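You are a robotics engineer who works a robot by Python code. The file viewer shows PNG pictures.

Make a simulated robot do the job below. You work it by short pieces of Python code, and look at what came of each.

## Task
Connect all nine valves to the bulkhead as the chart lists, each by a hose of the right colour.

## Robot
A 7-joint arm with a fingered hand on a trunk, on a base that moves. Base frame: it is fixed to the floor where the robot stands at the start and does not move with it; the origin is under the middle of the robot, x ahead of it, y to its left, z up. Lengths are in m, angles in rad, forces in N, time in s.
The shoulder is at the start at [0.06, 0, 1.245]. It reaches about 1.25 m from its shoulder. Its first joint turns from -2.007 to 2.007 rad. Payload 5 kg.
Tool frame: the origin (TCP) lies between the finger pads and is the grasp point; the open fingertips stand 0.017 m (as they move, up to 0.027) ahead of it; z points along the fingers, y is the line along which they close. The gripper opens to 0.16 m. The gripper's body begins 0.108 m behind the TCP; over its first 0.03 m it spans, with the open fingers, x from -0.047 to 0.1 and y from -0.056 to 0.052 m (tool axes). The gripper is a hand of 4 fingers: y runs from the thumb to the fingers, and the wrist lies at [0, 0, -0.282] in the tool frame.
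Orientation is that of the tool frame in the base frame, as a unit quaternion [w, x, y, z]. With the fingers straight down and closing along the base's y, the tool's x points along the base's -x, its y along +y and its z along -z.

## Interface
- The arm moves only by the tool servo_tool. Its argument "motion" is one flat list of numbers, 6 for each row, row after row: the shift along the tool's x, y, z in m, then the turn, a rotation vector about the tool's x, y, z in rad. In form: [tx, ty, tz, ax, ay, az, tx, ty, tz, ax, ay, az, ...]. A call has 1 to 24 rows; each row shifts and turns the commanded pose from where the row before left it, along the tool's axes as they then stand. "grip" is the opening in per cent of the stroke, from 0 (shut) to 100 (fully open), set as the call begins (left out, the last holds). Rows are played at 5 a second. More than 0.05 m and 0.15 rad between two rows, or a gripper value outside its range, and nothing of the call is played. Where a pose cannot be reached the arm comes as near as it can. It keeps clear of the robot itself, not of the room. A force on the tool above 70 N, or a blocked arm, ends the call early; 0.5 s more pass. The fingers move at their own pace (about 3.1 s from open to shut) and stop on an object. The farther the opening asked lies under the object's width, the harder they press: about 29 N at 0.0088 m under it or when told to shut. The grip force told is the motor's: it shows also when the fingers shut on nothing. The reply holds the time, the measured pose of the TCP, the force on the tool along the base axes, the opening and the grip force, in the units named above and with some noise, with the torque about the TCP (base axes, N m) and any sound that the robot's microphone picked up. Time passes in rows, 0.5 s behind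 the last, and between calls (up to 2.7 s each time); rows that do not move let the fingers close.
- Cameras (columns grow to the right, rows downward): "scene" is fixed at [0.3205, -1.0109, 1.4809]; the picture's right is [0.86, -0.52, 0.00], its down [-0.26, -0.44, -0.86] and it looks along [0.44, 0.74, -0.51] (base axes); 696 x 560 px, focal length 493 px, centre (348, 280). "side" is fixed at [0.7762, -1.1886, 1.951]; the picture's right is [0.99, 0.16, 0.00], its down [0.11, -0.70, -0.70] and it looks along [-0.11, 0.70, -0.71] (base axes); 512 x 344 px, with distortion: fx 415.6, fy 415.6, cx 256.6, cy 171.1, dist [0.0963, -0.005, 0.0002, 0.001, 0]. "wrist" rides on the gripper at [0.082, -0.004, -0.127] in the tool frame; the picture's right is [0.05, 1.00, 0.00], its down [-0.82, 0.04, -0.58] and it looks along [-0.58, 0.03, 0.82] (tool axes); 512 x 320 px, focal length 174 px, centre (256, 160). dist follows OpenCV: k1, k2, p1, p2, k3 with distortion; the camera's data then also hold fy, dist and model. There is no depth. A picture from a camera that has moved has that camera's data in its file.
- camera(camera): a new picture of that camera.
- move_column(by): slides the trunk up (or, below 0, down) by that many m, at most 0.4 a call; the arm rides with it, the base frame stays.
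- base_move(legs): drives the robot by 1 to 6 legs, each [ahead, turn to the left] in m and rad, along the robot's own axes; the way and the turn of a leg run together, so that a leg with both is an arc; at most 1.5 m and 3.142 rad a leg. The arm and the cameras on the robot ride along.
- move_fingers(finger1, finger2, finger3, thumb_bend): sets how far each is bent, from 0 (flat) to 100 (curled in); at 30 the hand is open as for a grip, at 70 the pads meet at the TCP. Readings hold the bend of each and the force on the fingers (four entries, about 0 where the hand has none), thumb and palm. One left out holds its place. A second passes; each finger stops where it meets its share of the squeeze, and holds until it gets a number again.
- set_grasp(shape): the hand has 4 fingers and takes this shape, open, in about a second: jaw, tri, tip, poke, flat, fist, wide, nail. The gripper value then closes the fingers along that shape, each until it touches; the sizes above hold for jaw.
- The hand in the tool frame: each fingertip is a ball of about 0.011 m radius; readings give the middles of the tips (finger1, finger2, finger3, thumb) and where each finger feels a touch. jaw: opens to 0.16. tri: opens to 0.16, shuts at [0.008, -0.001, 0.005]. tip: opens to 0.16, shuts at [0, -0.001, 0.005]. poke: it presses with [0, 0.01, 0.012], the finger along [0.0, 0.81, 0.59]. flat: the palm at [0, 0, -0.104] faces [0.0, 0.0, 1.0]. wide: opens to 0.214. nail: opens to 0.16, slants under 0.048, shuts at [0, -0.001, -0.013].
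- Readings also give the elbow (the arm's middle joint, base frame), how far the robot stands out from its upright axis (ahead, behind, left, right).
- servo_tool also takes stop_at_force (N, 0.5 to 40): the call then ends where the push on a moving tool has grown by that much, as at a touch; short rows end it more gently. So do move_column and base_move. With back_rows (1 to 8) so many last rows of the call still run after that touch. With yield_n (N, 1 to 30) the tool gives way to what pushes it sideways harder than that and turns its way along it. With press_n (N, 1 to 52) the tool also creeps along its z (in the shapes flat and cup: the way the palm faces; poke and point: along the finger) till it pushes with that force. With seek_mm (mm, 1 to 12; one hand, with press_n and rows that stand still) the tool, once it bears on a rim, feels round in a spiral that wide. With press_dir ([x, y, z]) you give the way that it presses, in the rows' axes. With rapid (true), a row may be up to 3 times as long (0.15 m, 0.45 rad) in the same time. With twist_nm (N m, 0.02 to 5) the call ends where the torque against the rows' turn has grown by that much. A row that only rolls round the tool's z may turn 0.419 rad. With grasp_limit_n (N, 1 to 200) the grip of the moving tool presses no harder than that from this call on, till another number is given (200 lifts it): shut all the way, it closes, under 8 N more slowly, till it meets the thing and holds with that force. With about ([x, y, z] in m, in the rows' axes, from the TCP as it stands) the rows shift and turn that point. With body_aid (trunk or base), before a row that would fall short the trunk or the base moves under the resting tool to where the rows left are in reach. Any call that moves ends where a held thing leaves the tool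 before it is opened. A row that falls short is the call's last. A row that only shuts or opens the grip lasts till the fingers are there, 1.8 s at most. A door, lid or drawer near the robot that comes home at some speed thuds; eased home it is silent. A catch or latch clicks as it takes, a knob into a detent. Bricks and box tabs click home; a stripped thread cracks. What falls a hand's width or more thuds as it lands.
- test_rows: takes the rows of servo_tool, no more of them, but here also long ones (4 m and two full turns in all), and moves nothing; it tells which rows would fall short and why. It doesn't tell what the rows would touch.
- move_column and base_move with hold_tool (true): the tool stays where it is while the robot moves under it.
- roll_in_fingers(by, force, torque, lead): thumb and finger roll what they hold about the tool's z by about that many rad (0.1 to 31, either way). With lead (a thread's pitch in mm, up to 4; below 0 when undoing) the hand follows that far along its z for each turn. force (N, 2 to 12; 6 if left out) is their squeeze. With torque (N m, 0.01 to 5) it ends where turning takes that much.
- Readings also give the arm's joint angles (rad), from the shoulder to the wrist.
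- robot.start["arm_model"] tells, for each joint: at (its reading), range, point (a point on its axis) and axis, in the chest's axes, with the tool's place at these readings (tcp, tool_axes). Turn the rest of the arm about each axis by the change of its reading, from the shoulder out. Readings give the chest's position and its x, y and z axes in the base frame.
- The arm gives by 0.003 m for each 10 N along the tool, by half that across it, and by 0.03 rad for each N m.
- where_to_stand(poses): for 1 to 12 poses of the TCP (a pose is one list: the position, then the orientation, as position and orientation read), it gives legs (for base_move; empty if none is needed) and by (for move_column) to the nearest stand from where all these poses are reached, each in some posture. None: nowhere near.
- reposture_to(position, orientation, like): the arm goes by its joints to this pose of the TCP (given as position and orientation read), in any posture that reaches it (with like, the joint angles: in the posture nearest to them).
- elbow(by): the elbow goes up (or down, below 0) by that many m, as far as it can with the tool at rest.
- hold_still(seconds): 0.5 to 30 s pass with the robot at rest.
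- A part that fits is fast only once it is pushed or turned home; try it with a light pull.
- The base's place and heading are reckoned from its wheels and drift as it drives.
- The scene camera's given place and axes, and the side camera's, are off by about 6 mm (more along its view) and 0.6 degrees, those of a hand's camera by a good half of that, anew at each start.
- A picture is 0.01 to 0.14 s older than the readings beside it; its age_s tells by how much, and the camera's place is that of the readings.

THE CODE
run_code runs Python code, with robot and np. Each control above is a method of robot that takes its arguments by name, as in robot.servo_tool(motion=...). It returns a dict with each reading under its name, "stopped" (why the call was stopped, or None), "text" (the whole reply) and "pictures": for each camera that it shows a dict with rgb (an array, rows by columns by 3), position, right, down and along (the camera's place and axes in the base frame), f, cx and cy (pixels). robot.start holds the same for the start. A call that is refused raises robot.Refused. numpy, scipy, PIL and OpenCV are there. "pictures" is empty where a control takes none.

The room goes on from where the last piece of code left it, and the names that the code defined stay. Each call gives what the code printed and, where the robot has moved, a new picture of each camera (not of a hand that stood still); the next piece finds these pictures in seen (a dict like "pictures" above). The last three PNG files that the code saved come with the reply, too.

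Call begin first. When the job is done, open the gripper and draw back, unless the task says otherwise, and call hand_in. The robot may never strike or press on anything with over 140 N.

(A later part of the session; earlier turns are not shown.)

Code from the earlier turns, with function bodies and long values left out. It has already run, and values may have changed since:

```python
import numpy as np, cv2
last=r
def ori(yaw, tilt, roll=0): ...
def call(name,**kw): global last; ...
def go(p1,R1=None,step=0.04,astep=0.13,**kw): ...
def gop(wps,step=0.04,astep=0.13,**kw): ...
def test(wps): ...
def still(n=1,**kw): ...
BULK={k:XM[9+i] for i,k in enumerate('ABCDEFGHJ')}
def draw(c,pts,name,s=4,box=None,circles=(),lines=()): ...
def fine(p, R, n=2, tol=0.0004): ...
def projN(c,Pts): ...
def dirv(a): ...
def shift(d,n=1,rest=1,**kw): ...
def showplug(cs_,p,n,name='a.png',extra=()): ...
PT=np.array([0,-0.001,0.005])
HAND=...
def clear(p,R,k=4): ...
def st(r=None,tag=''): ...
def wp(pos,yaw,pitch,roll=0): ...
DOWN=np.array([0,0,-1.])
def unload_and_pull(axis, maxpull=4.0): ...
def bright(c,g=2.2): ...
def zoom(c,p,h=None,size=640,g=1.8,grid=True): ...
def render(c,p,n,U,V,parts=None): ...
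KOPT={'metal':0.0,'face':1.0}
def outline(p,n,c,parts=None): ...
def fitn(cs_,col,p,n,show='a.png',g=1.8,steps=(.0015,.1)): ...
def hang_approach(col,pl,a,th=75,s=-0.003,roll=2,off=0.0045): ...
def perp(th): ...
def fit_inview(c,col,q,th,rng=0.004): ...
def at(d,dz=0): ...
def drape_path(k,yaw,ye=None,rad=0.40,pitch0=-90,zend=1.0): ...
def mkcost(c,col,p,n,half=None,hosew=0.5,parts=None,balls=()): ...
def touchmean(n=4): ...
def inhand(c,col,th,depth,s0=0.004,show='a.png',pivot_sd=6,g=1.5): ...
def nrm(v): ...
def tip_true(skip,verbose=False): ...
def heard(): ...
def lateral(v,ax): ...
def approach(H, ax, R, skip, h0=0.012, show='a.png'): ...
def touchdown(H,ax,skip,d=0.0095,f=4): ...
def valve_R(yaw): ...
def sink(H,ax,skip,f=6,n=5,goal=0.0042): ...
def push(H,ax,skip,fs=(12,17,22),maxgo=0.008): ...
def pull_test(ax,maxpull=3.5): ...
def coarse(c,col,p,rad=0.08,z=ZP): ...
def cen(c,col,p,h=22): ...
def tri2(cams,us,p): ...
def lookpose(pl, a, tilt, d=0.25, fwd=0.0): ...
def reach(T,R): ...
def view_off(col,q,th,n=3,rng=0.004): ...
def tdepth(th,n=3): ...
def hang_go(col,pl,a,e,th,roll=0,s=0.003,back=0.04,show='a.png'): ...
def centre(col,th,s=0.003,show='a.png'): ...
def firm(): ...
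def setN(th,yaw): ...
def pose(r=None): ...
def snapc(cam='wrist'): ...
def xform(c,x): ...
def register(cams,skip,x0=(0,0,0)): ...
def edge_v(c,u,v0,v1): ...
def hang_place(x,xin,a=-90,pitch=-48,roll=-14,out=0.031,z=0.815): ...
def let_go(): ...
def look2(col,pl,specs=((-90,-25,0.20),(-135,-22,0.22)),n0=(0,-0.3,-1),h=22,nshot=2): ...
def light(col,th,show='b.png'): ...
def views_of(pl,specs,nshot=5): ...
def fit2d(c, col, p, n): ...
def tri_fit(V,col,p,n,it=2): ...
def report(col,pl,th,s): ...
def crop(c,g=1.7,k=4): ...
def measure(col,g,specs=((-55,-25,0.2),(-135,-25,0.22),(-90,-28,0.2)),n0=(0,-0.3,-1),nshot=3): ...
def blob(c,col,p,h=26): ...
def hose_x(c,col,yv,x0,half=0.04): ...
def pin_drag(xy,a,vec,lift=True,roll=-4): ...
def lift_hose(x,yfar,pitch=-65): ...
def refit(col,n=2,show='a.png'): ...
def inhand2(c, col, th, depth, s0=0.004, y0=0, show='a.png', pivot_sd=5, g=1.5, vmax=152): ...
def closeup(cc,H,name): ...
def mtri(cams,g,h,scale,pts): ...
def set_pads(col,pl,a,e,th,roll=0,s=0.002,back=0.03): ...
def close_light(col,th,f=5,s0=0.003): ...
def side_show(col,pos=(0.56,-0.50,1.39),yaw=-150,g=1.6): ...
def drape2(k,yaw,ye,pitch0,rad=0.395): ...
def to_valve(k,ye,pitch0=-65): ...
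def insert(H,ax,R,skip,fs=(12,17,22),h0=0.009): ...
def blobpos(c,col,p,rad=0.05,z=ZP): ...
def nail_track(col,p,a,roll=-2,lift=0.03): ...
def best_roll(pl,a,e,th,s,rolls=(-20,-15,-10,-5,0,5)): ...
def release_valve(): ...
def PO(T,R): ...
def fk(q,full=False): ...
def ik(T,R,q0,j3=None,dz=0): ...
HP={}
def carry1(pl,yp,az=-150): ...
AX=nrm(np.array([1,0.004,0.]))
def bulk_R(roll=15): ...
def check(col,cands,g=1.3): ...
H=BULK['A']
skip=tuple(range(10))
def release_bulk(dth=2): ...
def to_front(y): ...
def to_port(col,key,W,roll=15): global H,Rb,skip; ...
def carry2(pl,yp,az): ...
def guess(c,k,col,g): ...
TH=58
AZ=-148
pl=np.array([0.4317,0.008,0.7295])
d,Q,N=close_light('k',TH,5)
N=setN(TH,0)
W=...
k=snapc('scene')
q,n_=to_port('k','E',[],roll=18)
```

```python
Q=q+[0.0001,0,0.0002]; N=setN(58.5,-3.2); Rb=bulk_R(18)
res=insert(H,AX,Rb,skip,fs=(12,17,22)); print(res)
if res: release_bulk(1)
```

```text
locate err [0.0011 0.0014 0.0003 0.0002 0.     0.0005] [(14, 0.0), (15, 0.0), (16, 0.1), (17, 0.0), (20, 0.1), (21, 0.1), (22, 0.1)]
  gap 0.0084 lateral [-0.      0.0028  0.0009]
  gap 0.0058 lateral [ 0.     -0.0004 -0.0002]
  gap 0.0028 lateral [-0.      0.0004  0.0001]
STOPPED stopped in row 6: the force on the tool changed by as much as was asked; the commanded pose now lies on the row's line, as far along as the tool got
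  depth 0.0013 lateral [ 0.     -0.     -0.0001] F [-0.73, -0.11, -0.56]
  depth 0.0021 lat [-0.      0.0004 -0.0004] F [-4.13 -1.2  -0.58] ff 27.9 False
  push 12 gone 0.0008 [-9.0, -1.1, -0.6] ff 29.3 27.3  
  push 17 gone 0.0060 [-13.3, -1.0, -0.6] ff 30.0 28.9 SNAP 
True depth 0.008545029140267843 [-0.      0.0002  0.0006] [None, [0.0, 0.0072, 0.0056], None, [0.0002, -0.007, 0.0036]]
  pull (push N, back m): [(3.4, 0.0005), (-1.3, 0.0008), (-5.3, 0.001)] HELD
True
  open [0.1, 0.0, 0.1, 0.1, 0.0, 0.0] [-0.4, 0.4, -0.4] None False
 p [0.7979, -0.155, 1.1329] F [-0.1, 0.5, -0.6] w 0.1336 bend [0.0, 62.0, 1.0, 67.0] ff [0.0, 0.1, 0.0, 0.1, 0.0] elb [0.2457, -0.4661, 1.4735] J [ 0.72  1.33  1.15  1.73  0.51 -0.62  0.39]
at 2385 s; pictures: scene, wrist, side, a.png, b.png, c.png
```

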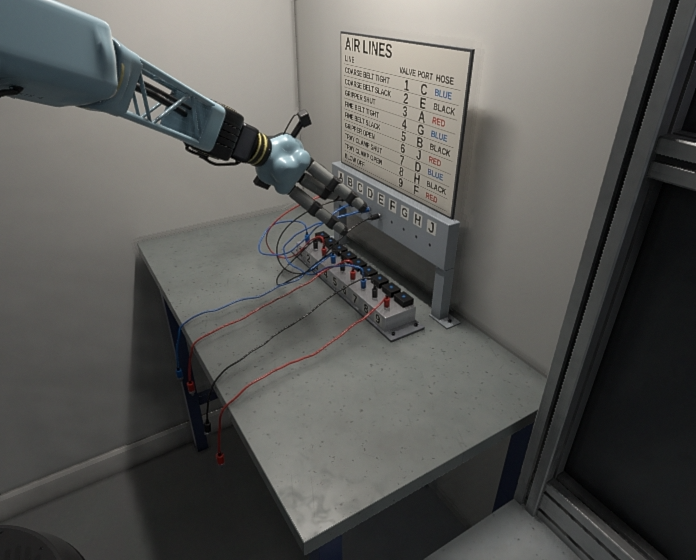

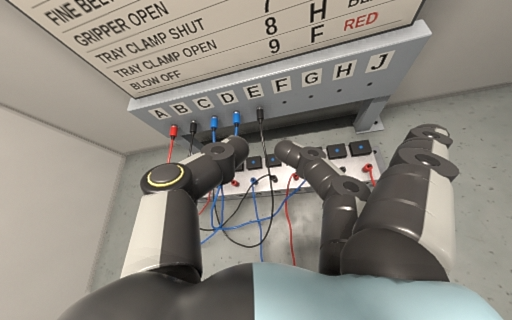

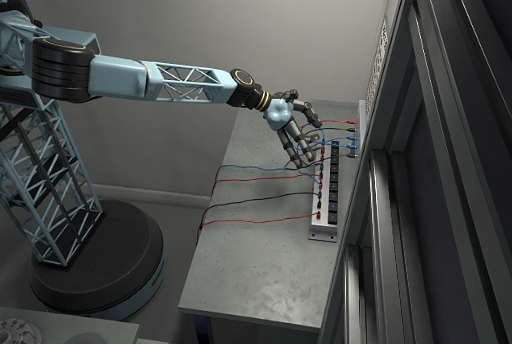

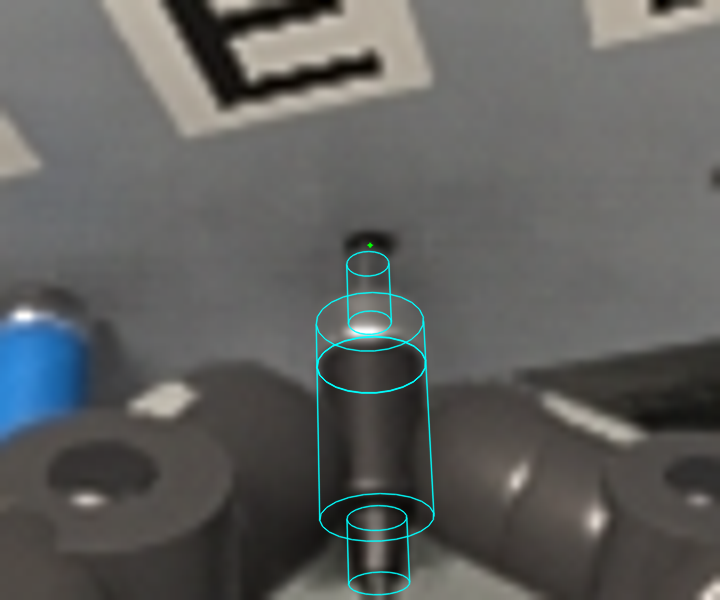

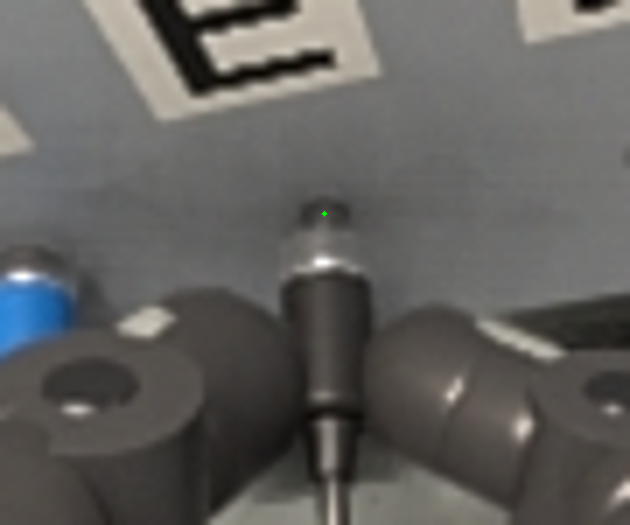

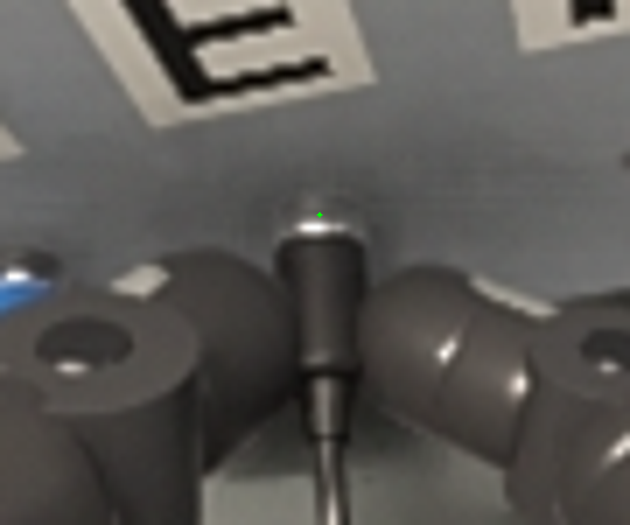

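```python
def to_front(y,az=-140):
    W=[(np.array([0.56,y,1.14]),ori(-50,10)),(np.array([0.44,y,1.05]),ori(-110,-8))]
    t=test(W).split('\n')[0]; print(t)
    gop(W,step=0.035)
    if last['joint angles'][2]<1.3: call('elbow',by=-0.1)
    st(); go(np.array([0.37,y-0.02,0.88]),ori(az,-28),step=0.03); st()
go(np.array([0.68,-0.22,1.17]),ori(0,25)); call('set_grasp',shape='tip'); still(3,grip=17)
to_front(-0.36,-150)
SP=((-135,-32,0.23),(-178,-30,0.21),(-160,-32,0.21))
pl,nn,V=measure('r',HP['r9']+[0,0,0.0],specs=SP,n0=(-0.1,0,-1)); st()
pl=tri_fit(V,'r',pl,DOWN,it=1); showplug([bright(v[0],1.8) for v in V],pl,DOWN,'a.png')
```

```text
every row is in reach
 p [0.4424, -0.3538, 1.0509] F [0.0, -0.2, 0.5] w 0.0269 bend [1.0, 63.0, 2.0, 63.0] ff [0.1, 0.0, 0.1, 0.0, 0.0] elb [0.0556, -0.581, 1.5317] J [ 1.18  1.2   1.19  1.97  1.9  -0.99  0.87] 
 p [0.3716, -0.3769, 0.8811] F [-0.5, 0.3, 0.2] w 0.027 bend [1.0, 63.0, 2.0, 63.0] ff [0.0, 0.0, 0.0, 0.1, 0.0] elb [-0.0725, -0.642, 1.3847] J [ 1.46  1.47  0.95  2.14  1.18 -0.52  1.79] 
view -135 -32 d 0.23 err [ 0.0001  0.0006 -0.0017]
view -178 -30 d 0.21 err [-0.0002  0.0007  0.0005]
view -160 -32 d 0.21 err [-0.0002 -0.0014 -0.0002]
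   sd [0. 0.]
   sd [0. 0.]
   sd [0. 0.]
tri [ 0.4343 -0.377   0.737 ] res [0.0001 0.0004 0.0004]
   sd [0. 0.]
   sd [0.0001 0.    ]
   sd [0.     0.0001]
tri [ 0.4343 -0.3772  0.7369] res [0.0001 0.0003 0.0003]
[ 0.4343 -0.3772  0.7369] [-0.1331 -0.051  -0.9898] az -159.0 el -81.8
 p [0.4048, -0.383, 0.794] F [0.21, -0.03, 0.07] w 0.027 bend [1.0, 63.0, 2.0, 63.0] ff [0.0, 0.1, 0.0, 0.0, 0.1] elb [-0.0894, -0.6312, 1.2564] J [ 1.49  1.74  0.94  2.02  0.84 -0.58  2.01] 
   sd [0. 0.]
   sd [0. 0.]
   sd [0.     0.0001]
tri [ 0.4345 -0.377   0.7369] res [0.0001 0.0003 0.0004]
at 2402 s; pictures: scene, wrist, side, a.png
```

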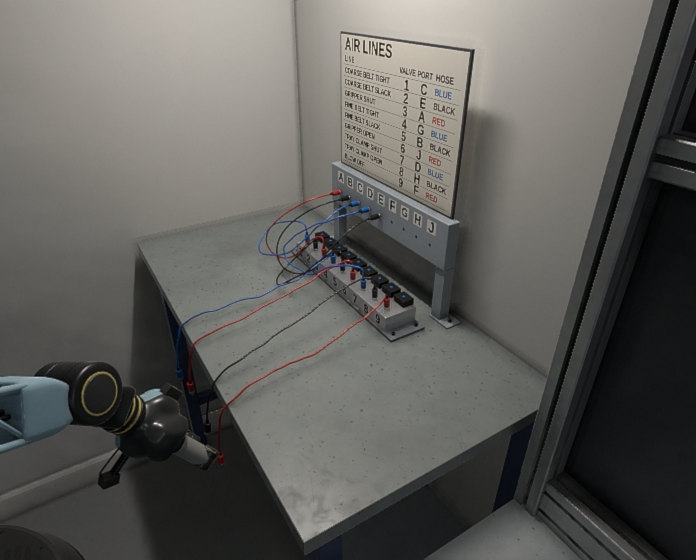

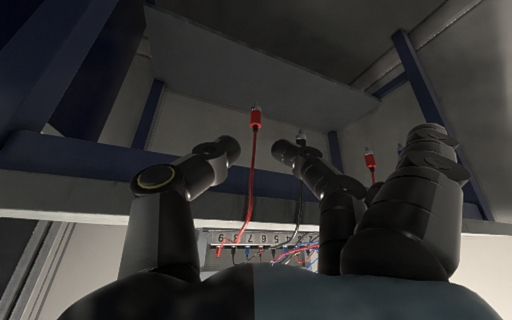

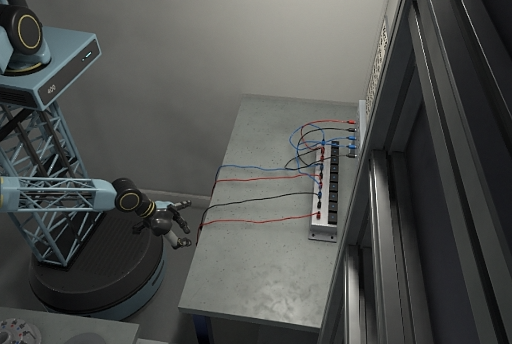

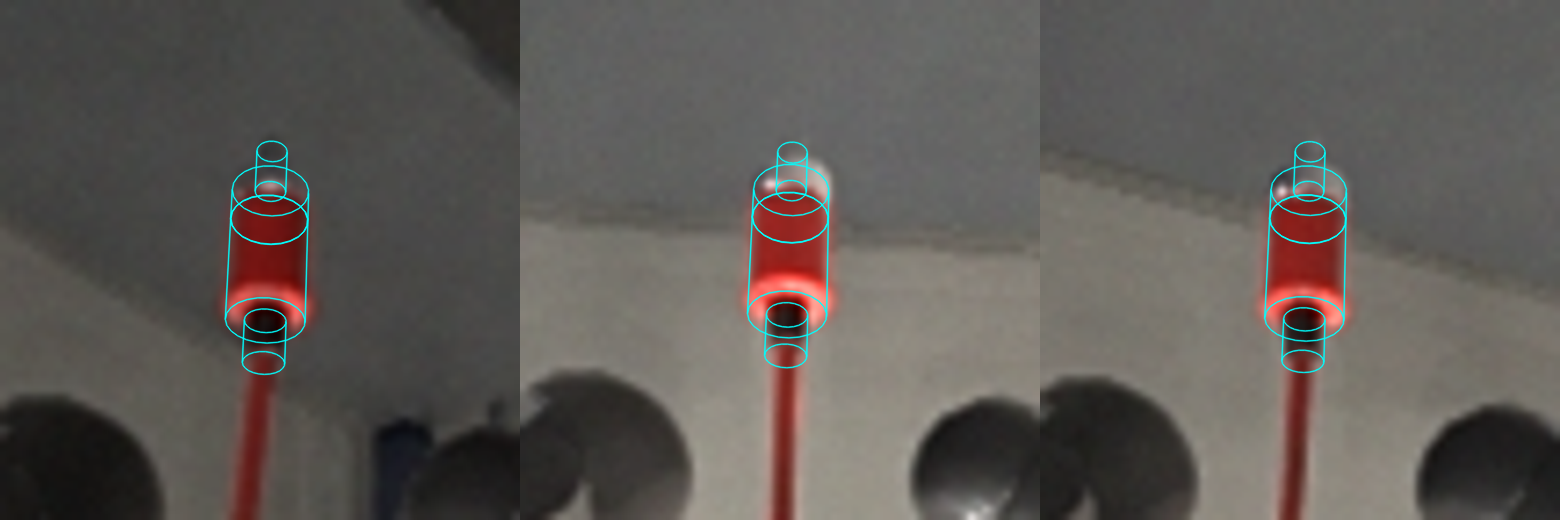

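```python
TH=58; AZ=-158
c=set_pads('r',pl+0.002*dirv(AZ),AZ,-90,TH,roll=0,s=0.004,back=0.035); st()
d,Q,N=close_light('r',TH,5); print(d,Q,N,last['touch'])
```

```text
clear [(0.0197, 'thp', 'table'), (0.0344, 'b1', 'table'), (0.0345, 'thd', 'table')] reach 0.633
  predicted axial -0.0009 lat 0.0009 depth -0.0003 | seen-minus-predicted axial 0.0010 lat 0.0001 yaw -0.0 w 0.027 [0.0, 0.1, 0.0, 0.0, 0.0, 0.0] None
 p [0.4332, -0.3731, 0.7459] F [0.05, 0.05, 0.15] w 0.027 bend [1.0, 63.0, 2.0, 63.0] ff [0.0, 0.1, 0.0, 0.0, 0.0] elb [-0.0467, -0.6228, 1.233] J [ 1.4   1.79  0.91  1.89  0.86 -0.51  1.96] 
 p [0.4332, -0.3732, 0.746] F [0.0, -0.16, -0.22] w 0.1185 bend [13.0, 68.0, 15.0, 67.0] ff [0.0, 4.9, 0.0, 0.0, 4.9] elb [-0.0467, -0.6228, 1.233] J [ 1.4   1.79  0.91  1.89  0.86 -0.51  1.96] 
depth 0.0010844536905051311
in hand s 0.0048 y -0.0018 yaw -2.6 theta 51.8 -204.2
0.0010844536905051311 [ 0.0021 -0.0018  0.0086] [ 0.6172 -0.0455  0.7855] [None, [-0.0008, 0.0045, 0.0065], None, [-0.0004, -0.0071, 0.0052]]
at 2411 s; pictures: scene, wrist, side, a.png, b.png
```

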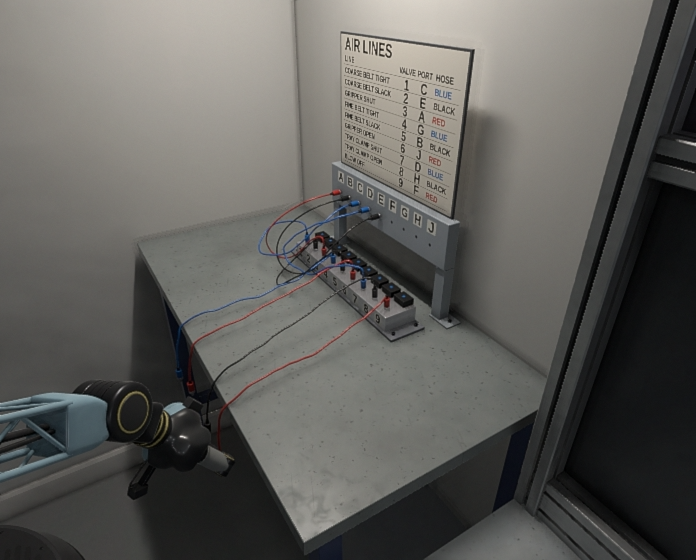

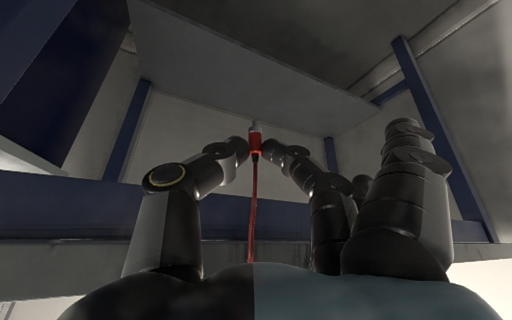

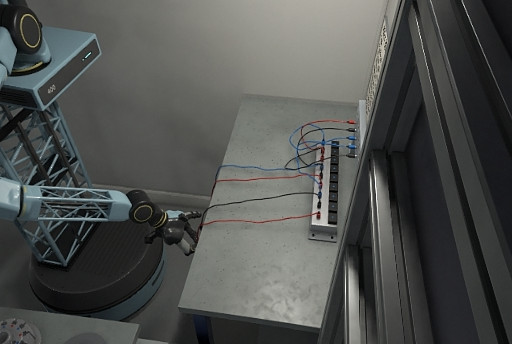

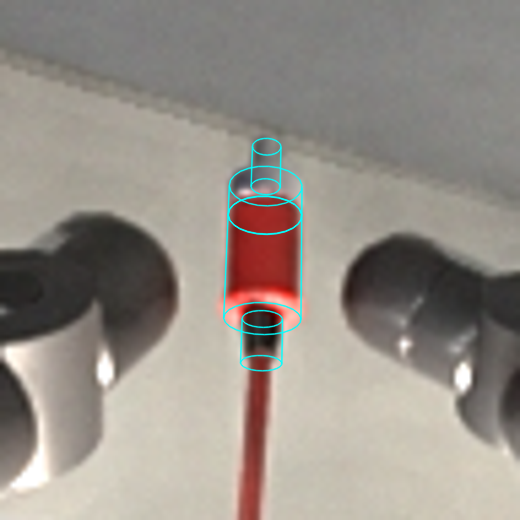

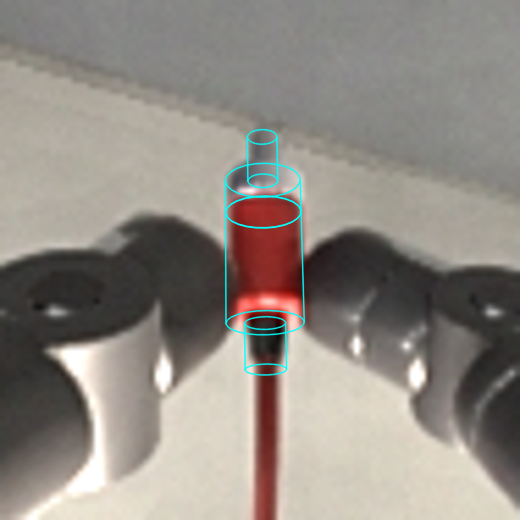

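```python
still(3,grip=0,grasp_limit_n=12); firm()
N=setN(TH,0)
W=carry2(pl,BULK['F'][1],AZ)
gop(W[:3],step=0.016,astep=0.1); st()
q,n_=to_port('r','F',W[3:],roll=18)
```

```text
firm p [0.4332, -0.3732, 0.7459] F [-0.14, 0.2, 0.27] w 0.1298 bend [1.0, 69.0, 0.0, 67.0] ff [0.0, 26.1, 0.1, 0.1, 26.0] elb [-0.0467, -0.6228, 1.233] J [ 1.4   1.79  0.91  1.89  0.86 -0.51  1.96] 
every row is in reach [(0.0317, 'thp', 'table')]
 p [0.4627, -0.3697, 0.9788] F [0.0, -0.4, 0.0] w 0.1294 bend [1.0, 69.0, 0.0, 67.0] ff [0.1, 25.9, 0.0, 0.1, 25.8] elb [0.1294, -0.5558, 1.5059] J [ 1.01  1.25  1.04  1.86  1.78 -1.04  1.71] 
[(0.0075, 'th', 'bulk'), (0.0076, 'f2', 'bulk'), (0.0091, 'f1', 'bulk')] 0.8107965484580667
every row is in reach
 p [0.8981, -0.1818, 1.0252] F [-0.17, 0.13, -0.28] w 0.1293 bend [1.0, 69.0, 0.0, 67.0] ff [0.0, 26.0, 0.1, 0.0, 25.7] elb [0.2894, -0.4341, 1.3581] J [ 0.6   1.57  1.12  1.32  0.48 -0.37  0.2 ] 
in hand s 0.0062 y -0.0012 yaw -3.9 theta 56.0 -174.9
in hand s 0.0062 y -0.0013 yaw -4.1 theta 54.9 -173.8
depth 0.0029441158893489124 [ 0.0011 -0.0013  0.011 ] [ 0.5656 -0.0704  0.8217]
locate err [ 0.001   0.0011 -0.0001  0.0004 -0.0002 -0.0002] [(15, 0.1), (16, 0.1), (17, 0.0), (21, 0.0), (22, 0.1), (23, 0.1)]
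[-0.0105  0.001   0.0023]
at 2432 s; pictures: scene, wrist, side, b.png, a.png
```

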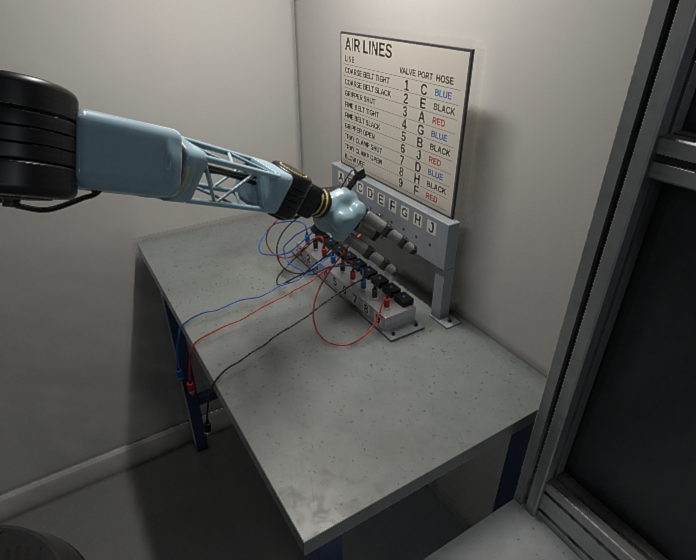

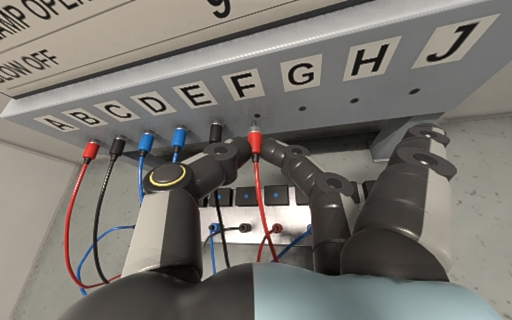

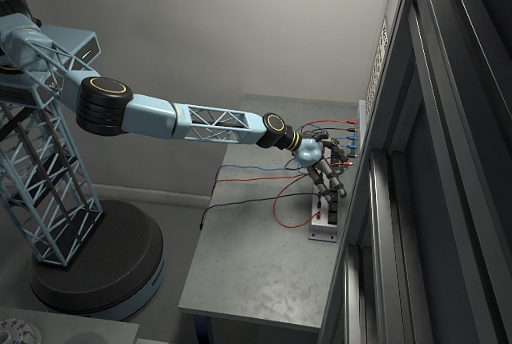

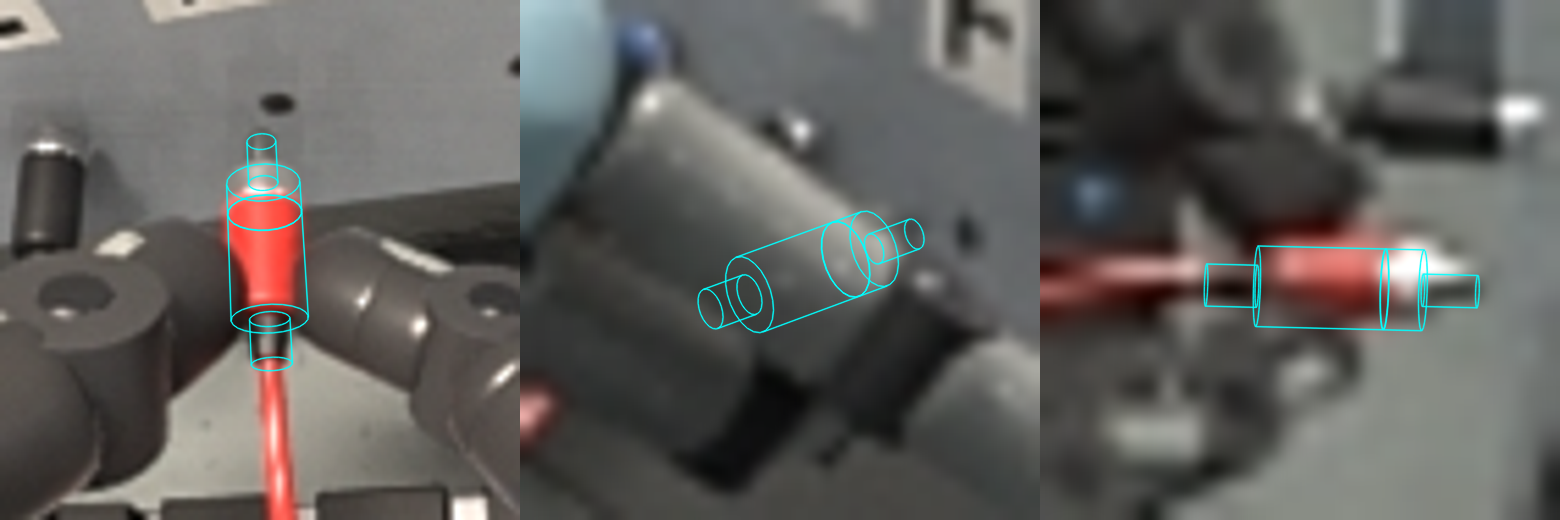

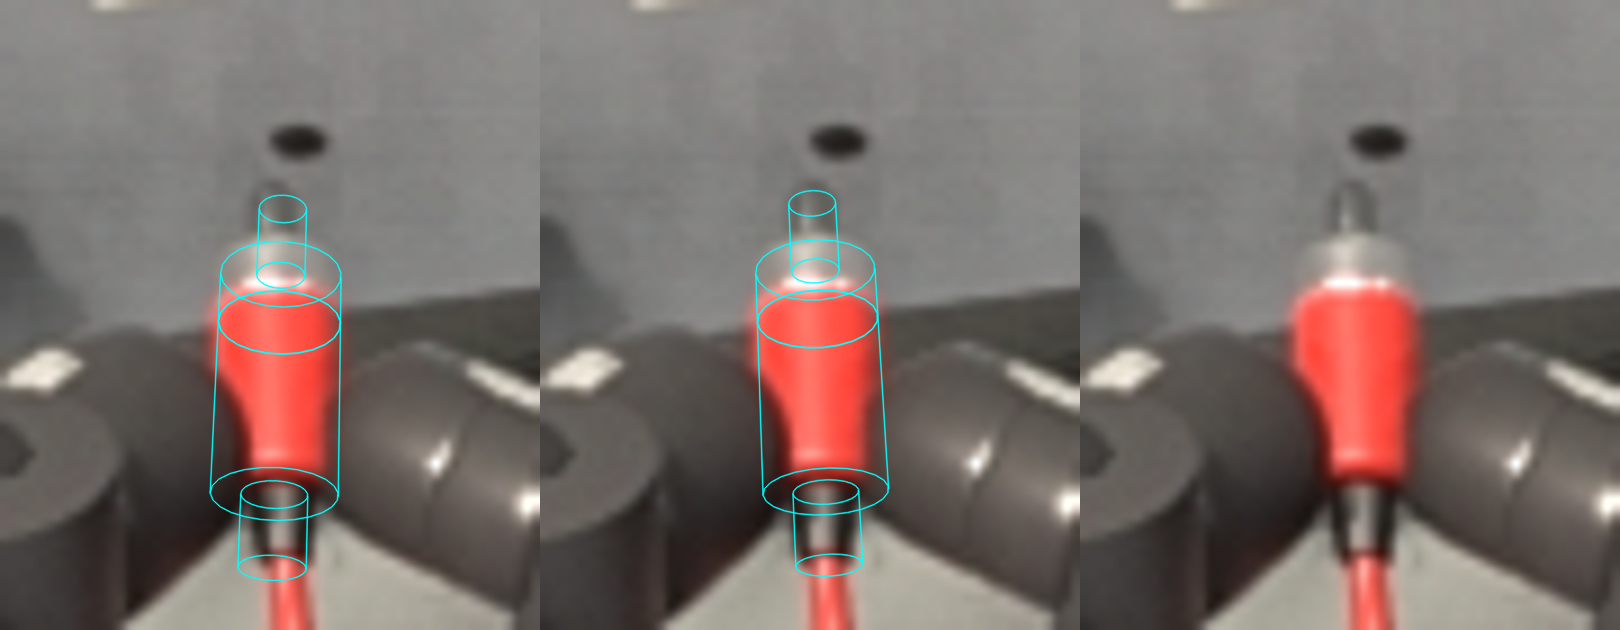

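```python
Q=q+[0.0001,-0.0001,0.0004]; N=setN(55.5,-3.7); Rb=bulk_R(18)
res=insert(H,AX,Rb,skip,fs=(12,17,22)); print(res)
if res: release_bulk(1)
```

```text
locate err [ 0.0006  0.001  -0.0001  0.0015 -0.0002  0.0016] [(15, 0.0), (16, 0.1), (17, 0.0), (21, 0.5), (22, 0.2), (23, 0.1)]
  gap 0.0082 lateral [-0.      0.0014  0.0007]
  gap 0.0058 lateral [ 0.     -0.0005  0.0001]
  gap 0.0032 lateral [-0.      0.0003  0.0001]
STOPPED stopped in row 7: the held thing left the tool; the commanded pose is now the measured one
  depth 0.0033 lateral [ 0.     -0.0001  0.0007] F [-0.13, -0.23, -0.15]
  depth 0.0083 lat [-0.      0.0001  0.001 ] F [-0.02  0.4  -0.12] ff 0.0 False
  push 12 gone 0.0096 [-12.0, -1.2, -0.3] ff 0.1 0.0  
False depth 0.018232052546826718 [-0.      0.0002  0.0012] None
False
at 2441 s; pictures: scene, wrist, side, a.png, b.png, c.png
```

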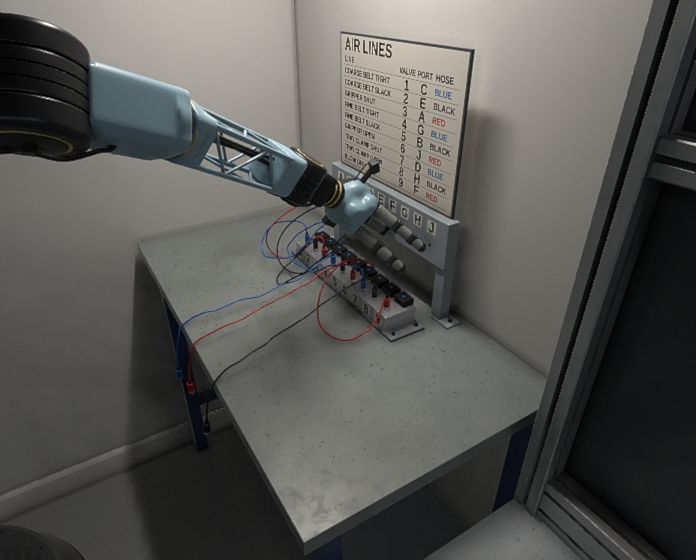

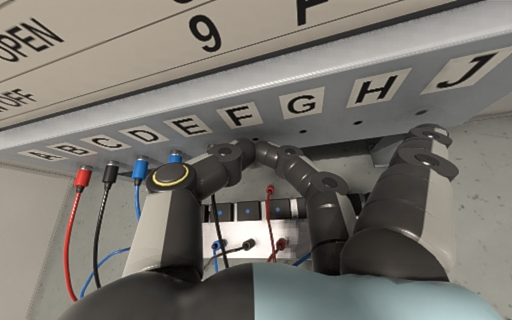

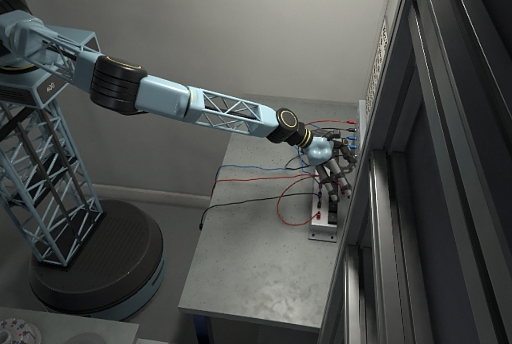

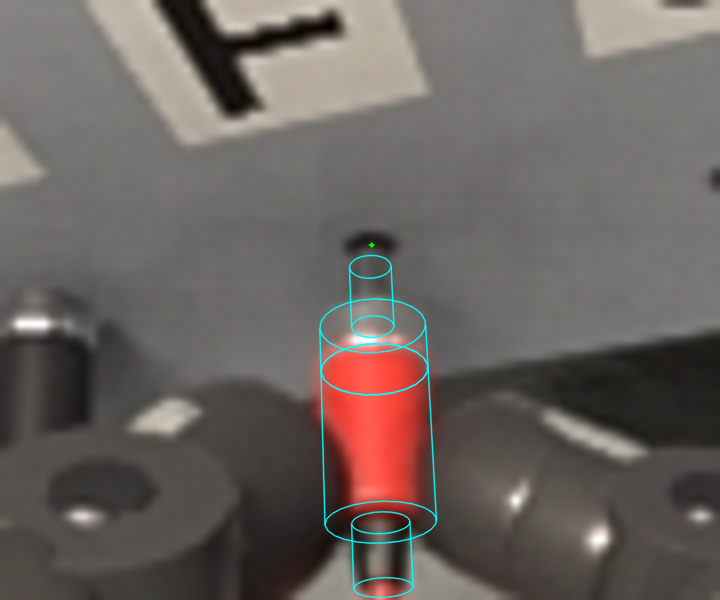

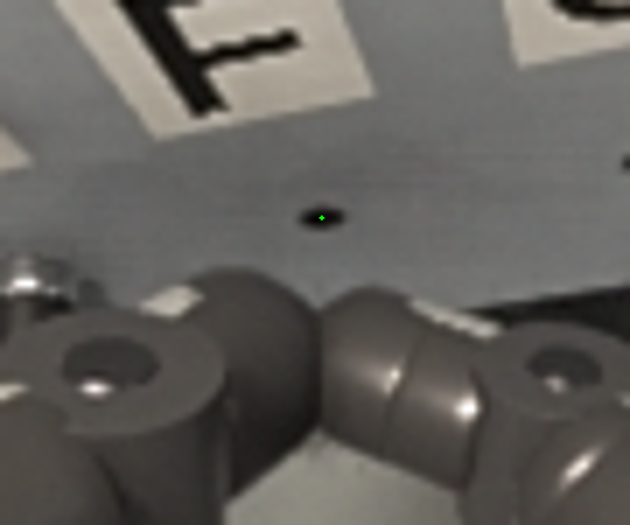

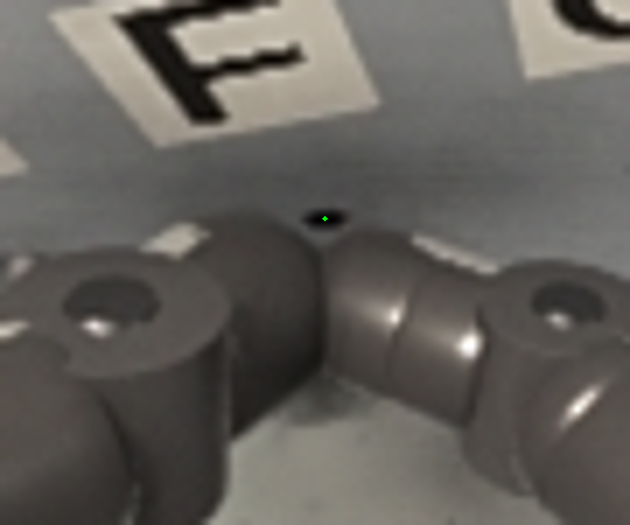

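```python
shift([-0.02,0,0.004],n=3,rest=0); shift([-0.05,0,0.05],n=4,rest=0); shift([-0.06,0,0.05],n=3); 
call('set_grasp',shape='tip'); still(3,grip=17)
go(np.array([0.80,-0.21,1.10]),ori(0,35),step=0.03); still(2); st(); c1=snapc(); draw(c1,[],'a.png',2.5)
k=snapc('scene'); draw(bright(k,1.5),[],'b.png',5,(250,180,460,360))
```

```text
p [0.8016, -0.2045, 1.0992] F [0.12, -0.3, 0.12] w 0.028 bend [3.0, 63.0, 1.0, 63.0] ff [0.0, 0.1, 0.1, 0.0, 0.0] elb [0.2776, -0.3568, 1.5838] J [ 0.46  1.06  0.76  1.49  1.67 -0.46 -0.6 ]
at 2449 s; pictures: scene, wrist, side, a.png, b.png
```

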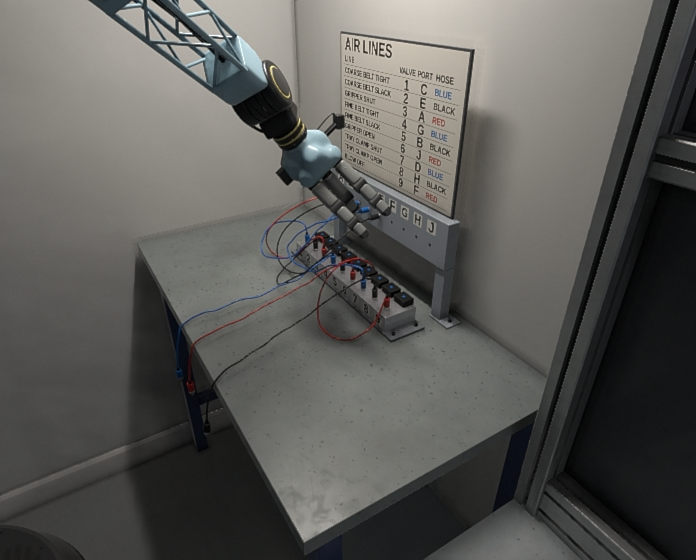

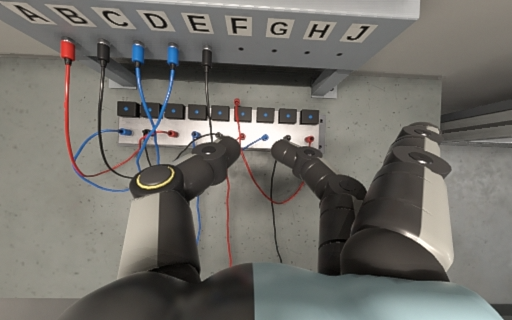

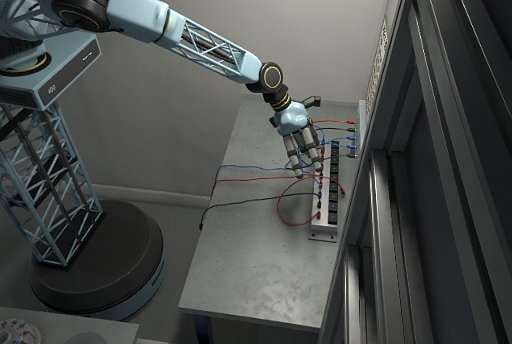

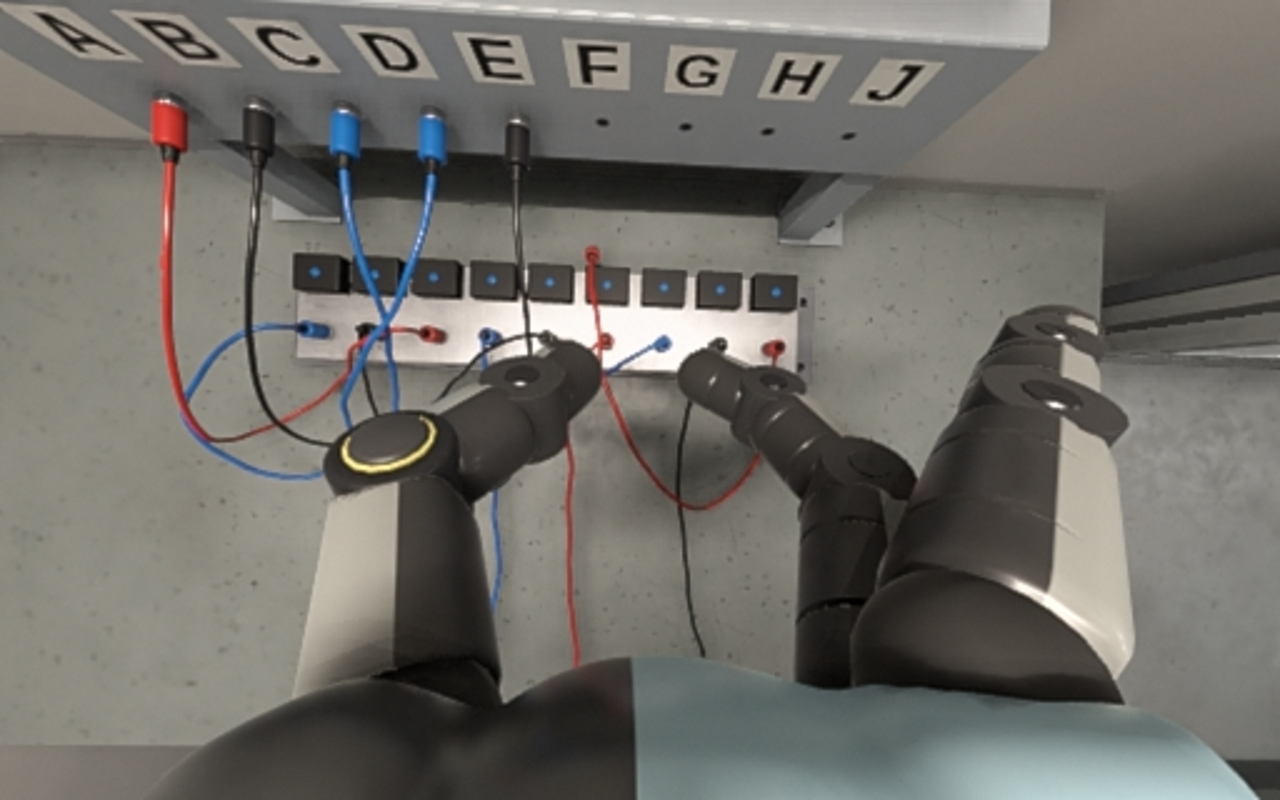

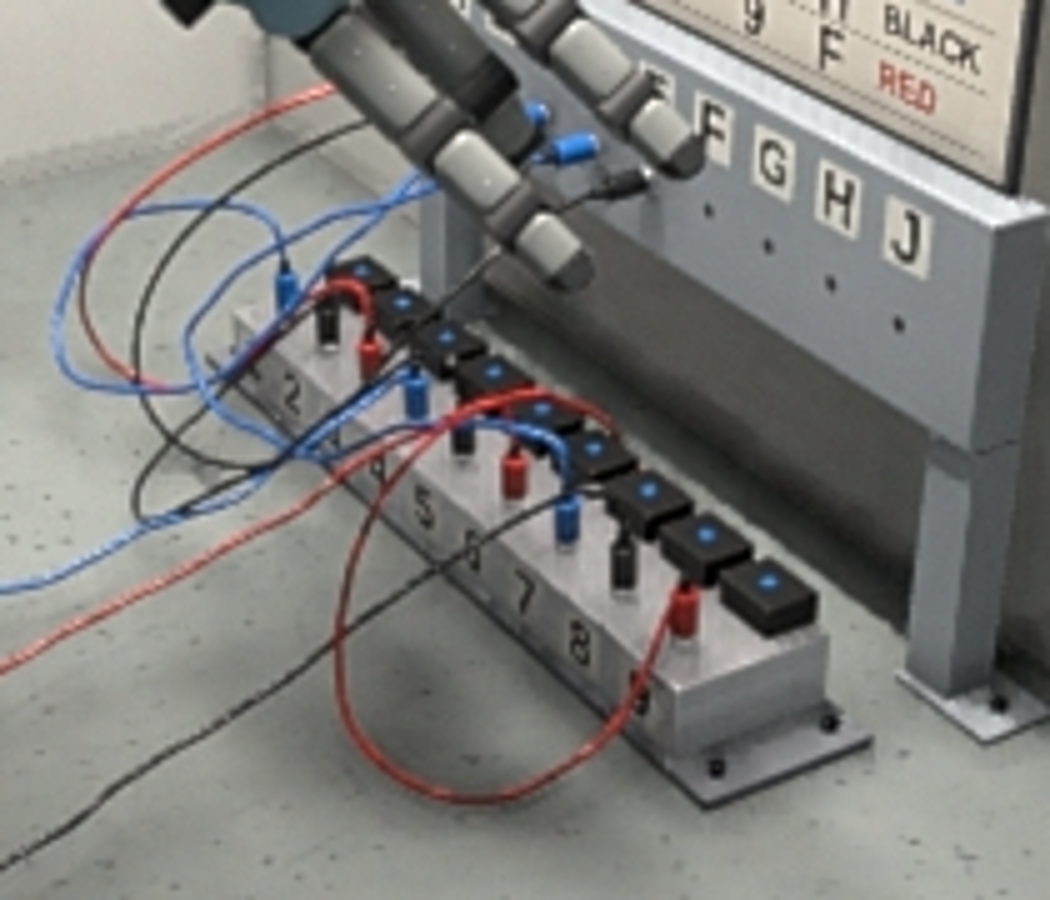

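```python
def pxray(c,u): return nrm(c['along']+c['right']*(u[0]-c['cx'])/c['f']+c['down']*(u[1]-c['cy'])/c['f'])
def polyd(P,u):
    P=np.array(P,float); a,b=P[:-1],P[1:]; t=np.clip(((u-a)*(b-a)).sum(1)/((b-a)**2).sum(1),0,1); return np.linalg.norm(a+t[:,None]*(b-a)-u,axis=1).min()
Pw=np.array([(592,256),(594,290),(600,340),(607,385),(614,410),(625,435),(640,460),(655,480),(695,508),(735,490),(760,458)])/2.5-0.3
Ps=np.array([(618,450),(612,430),(590,408),(540,392),(480,405),(430,440),(385,490),(352,570),(338,650),(350,730),(400,780),(480,800),(560,775),(620,720),(660,640)])/5+[250,180]-0.4
C9=[]
for u in Pw:
    d=pxray(c1,u); zs=np.arange(0.85,1.0,0.001); X=[c1['position']+d*(z-c1['position'][2])/d[2] for z in zs]
    e=np.array([polyd(Ps,projN(k,x)) for x in X]); loc=[i for i in range(1,len(e)-1) if e[i]<e[i-1] and e[i]<=e[i+1] and e[i]<1.5]
    print([np.round(X[i],3).tolist() for i in loc]); C9+= [X[i] for i in loc]
go(np.array([0.76,-0.30,1.03]),ori(-70,-5),step=0.03); still(2); st(); c2=snapc(); draw(bright(c2,1.2),C9,'a.png',2.5)
kd=snapc('side'); draw(bright(kd,1.4),C9,'b.png',7,(250,130,380,250))
```

```text
[[0.909, -0.171, 0.898]]
[[0.871, -0.177, 0.939]]
[[0.833, -0.184, 0.952]]
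[[0.802, -0.19, 0.951]]
[[0.784, -0.196, 0.947]]
[[0.766, -0.204, 0.942]]
[[0.747, -0.216, 0.932]]
[[0.721, -0.233, 0.872], [0.73, -0.229, 0.921]]
[[0.704, -0.265, 0.9], [0.714, -0.258, 0.938]]
[[0.713, -0.307, 0.864], [0.74, -0.272, 0.997]]
[[0.743, -0.33, 0.861]]
 p [0.7599, -0.2925, 1.0301] F [0.41, -0.12, 0.06] w 0.028 bend [3.0, 63.0, 1.0, 63.0] ff [0.0, 0.0, 0.1, 0.1, 0.0] elb [0.3265, -0.3497, 1.4479] J [ 0.41  1.35  0.84  0.86  2.35 -1.24 -0.23]
at 2452 s; pictures: scene, wrist, side, a.png, b.png
```

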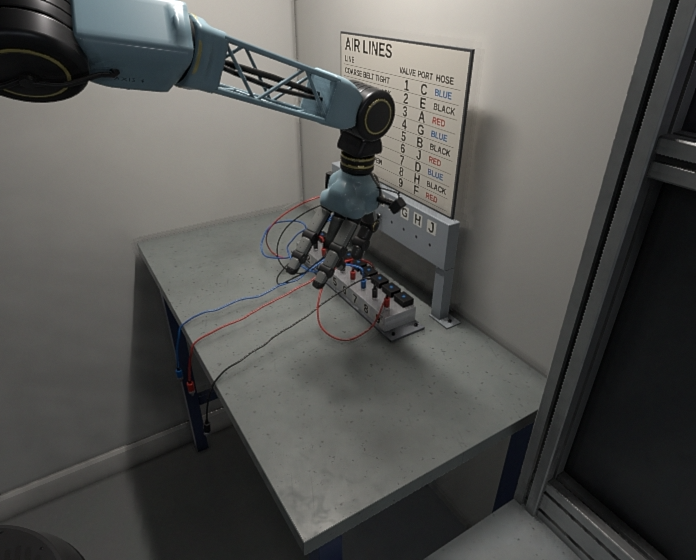

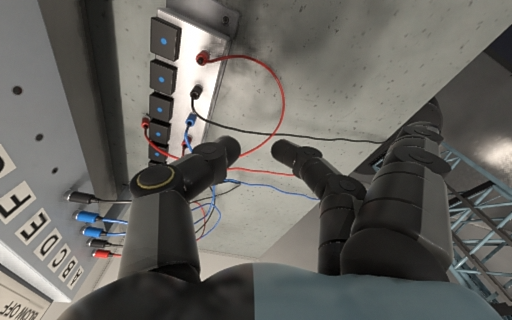

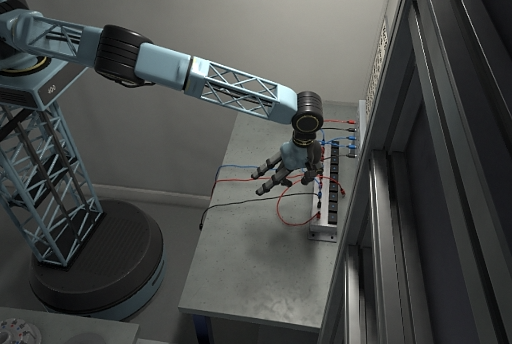

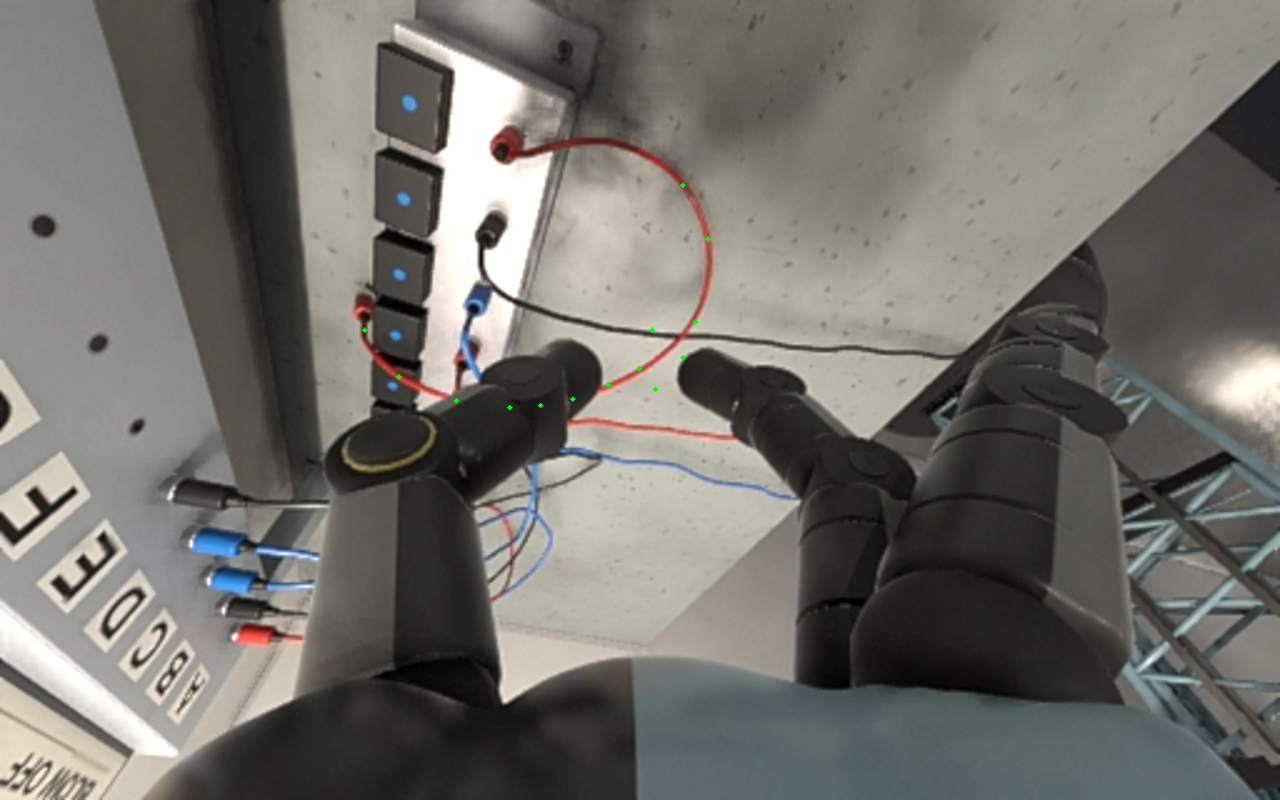

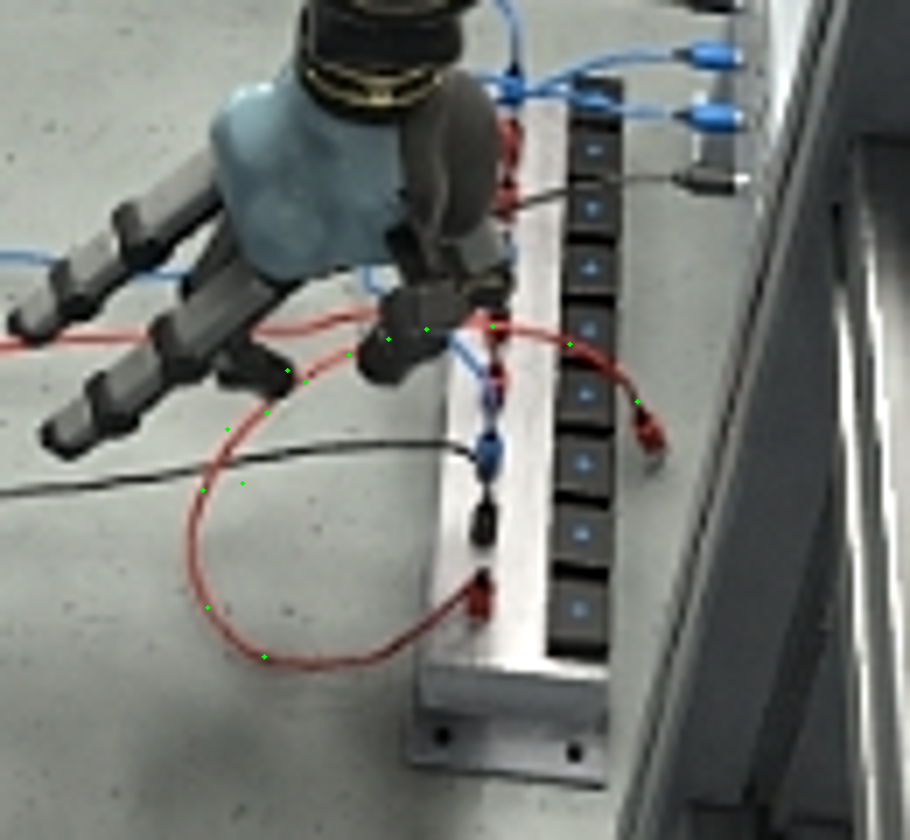

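```python
hp=np.array([0.770,-0.202,0.943]); R=ori(12,15,-8); T=hp+R[:,2]*0.012-R@PT
print(clear(T,R,4)); print([np.round(T+R@np.array(HAND[n][0]),3) for n in ('f1','f3','f1d','th','f2')])
W=[(np.array([0.76,-0.24,1.06]),ori(-20,10,-4)),(T-R[:,2]*0.05,R)]; print(test(W+[(T,R)]).split('\n')[0]); gop(W,step=0.025); fine(T-R[:,2]*0.05,R,n=1,tol=0.001); still(1)
c=snapc(); draw(c,[hp],'a.png',4,(170,60,350,210))
go(T,R,step=0.008,stop_at_force=3); still(2); st(); c=snapc(); draw(c,[hp],'b.png',4,(170,60,350,210))
```

```text
[(0.0415, 'f2', 'block'), (0.0448, 'th', 'block'), (0.0511, 'f2m', 'block'), (0.054, 'thm', 'block')]
[array([ 0.822, -0.316,  0.976]), array([ 0.766, -0.331,  0.96 ]), array([ 0.812, -0.297,  0.993]), array([ 0.768, -0.178,  0.929]), array([ 0.779, -0.228,  0.934])]
every row is in reach
 p [0.7727, -0.1954, 0.9352] F [-0.1, -0.11, 0.01] w 0.028 bend [3.0, 63.0, 1.0, 63.0] ff [0.1, 0.0, 0.0, 0.0, 0.0] elb [0.3348, -0.3353, 1.4495] J [ 0.37  1.34  0.8   1.24  1.83 -0.77 -1.09]
at 2459 s; pictures: scene, wrist, side, a.png, b.png
```

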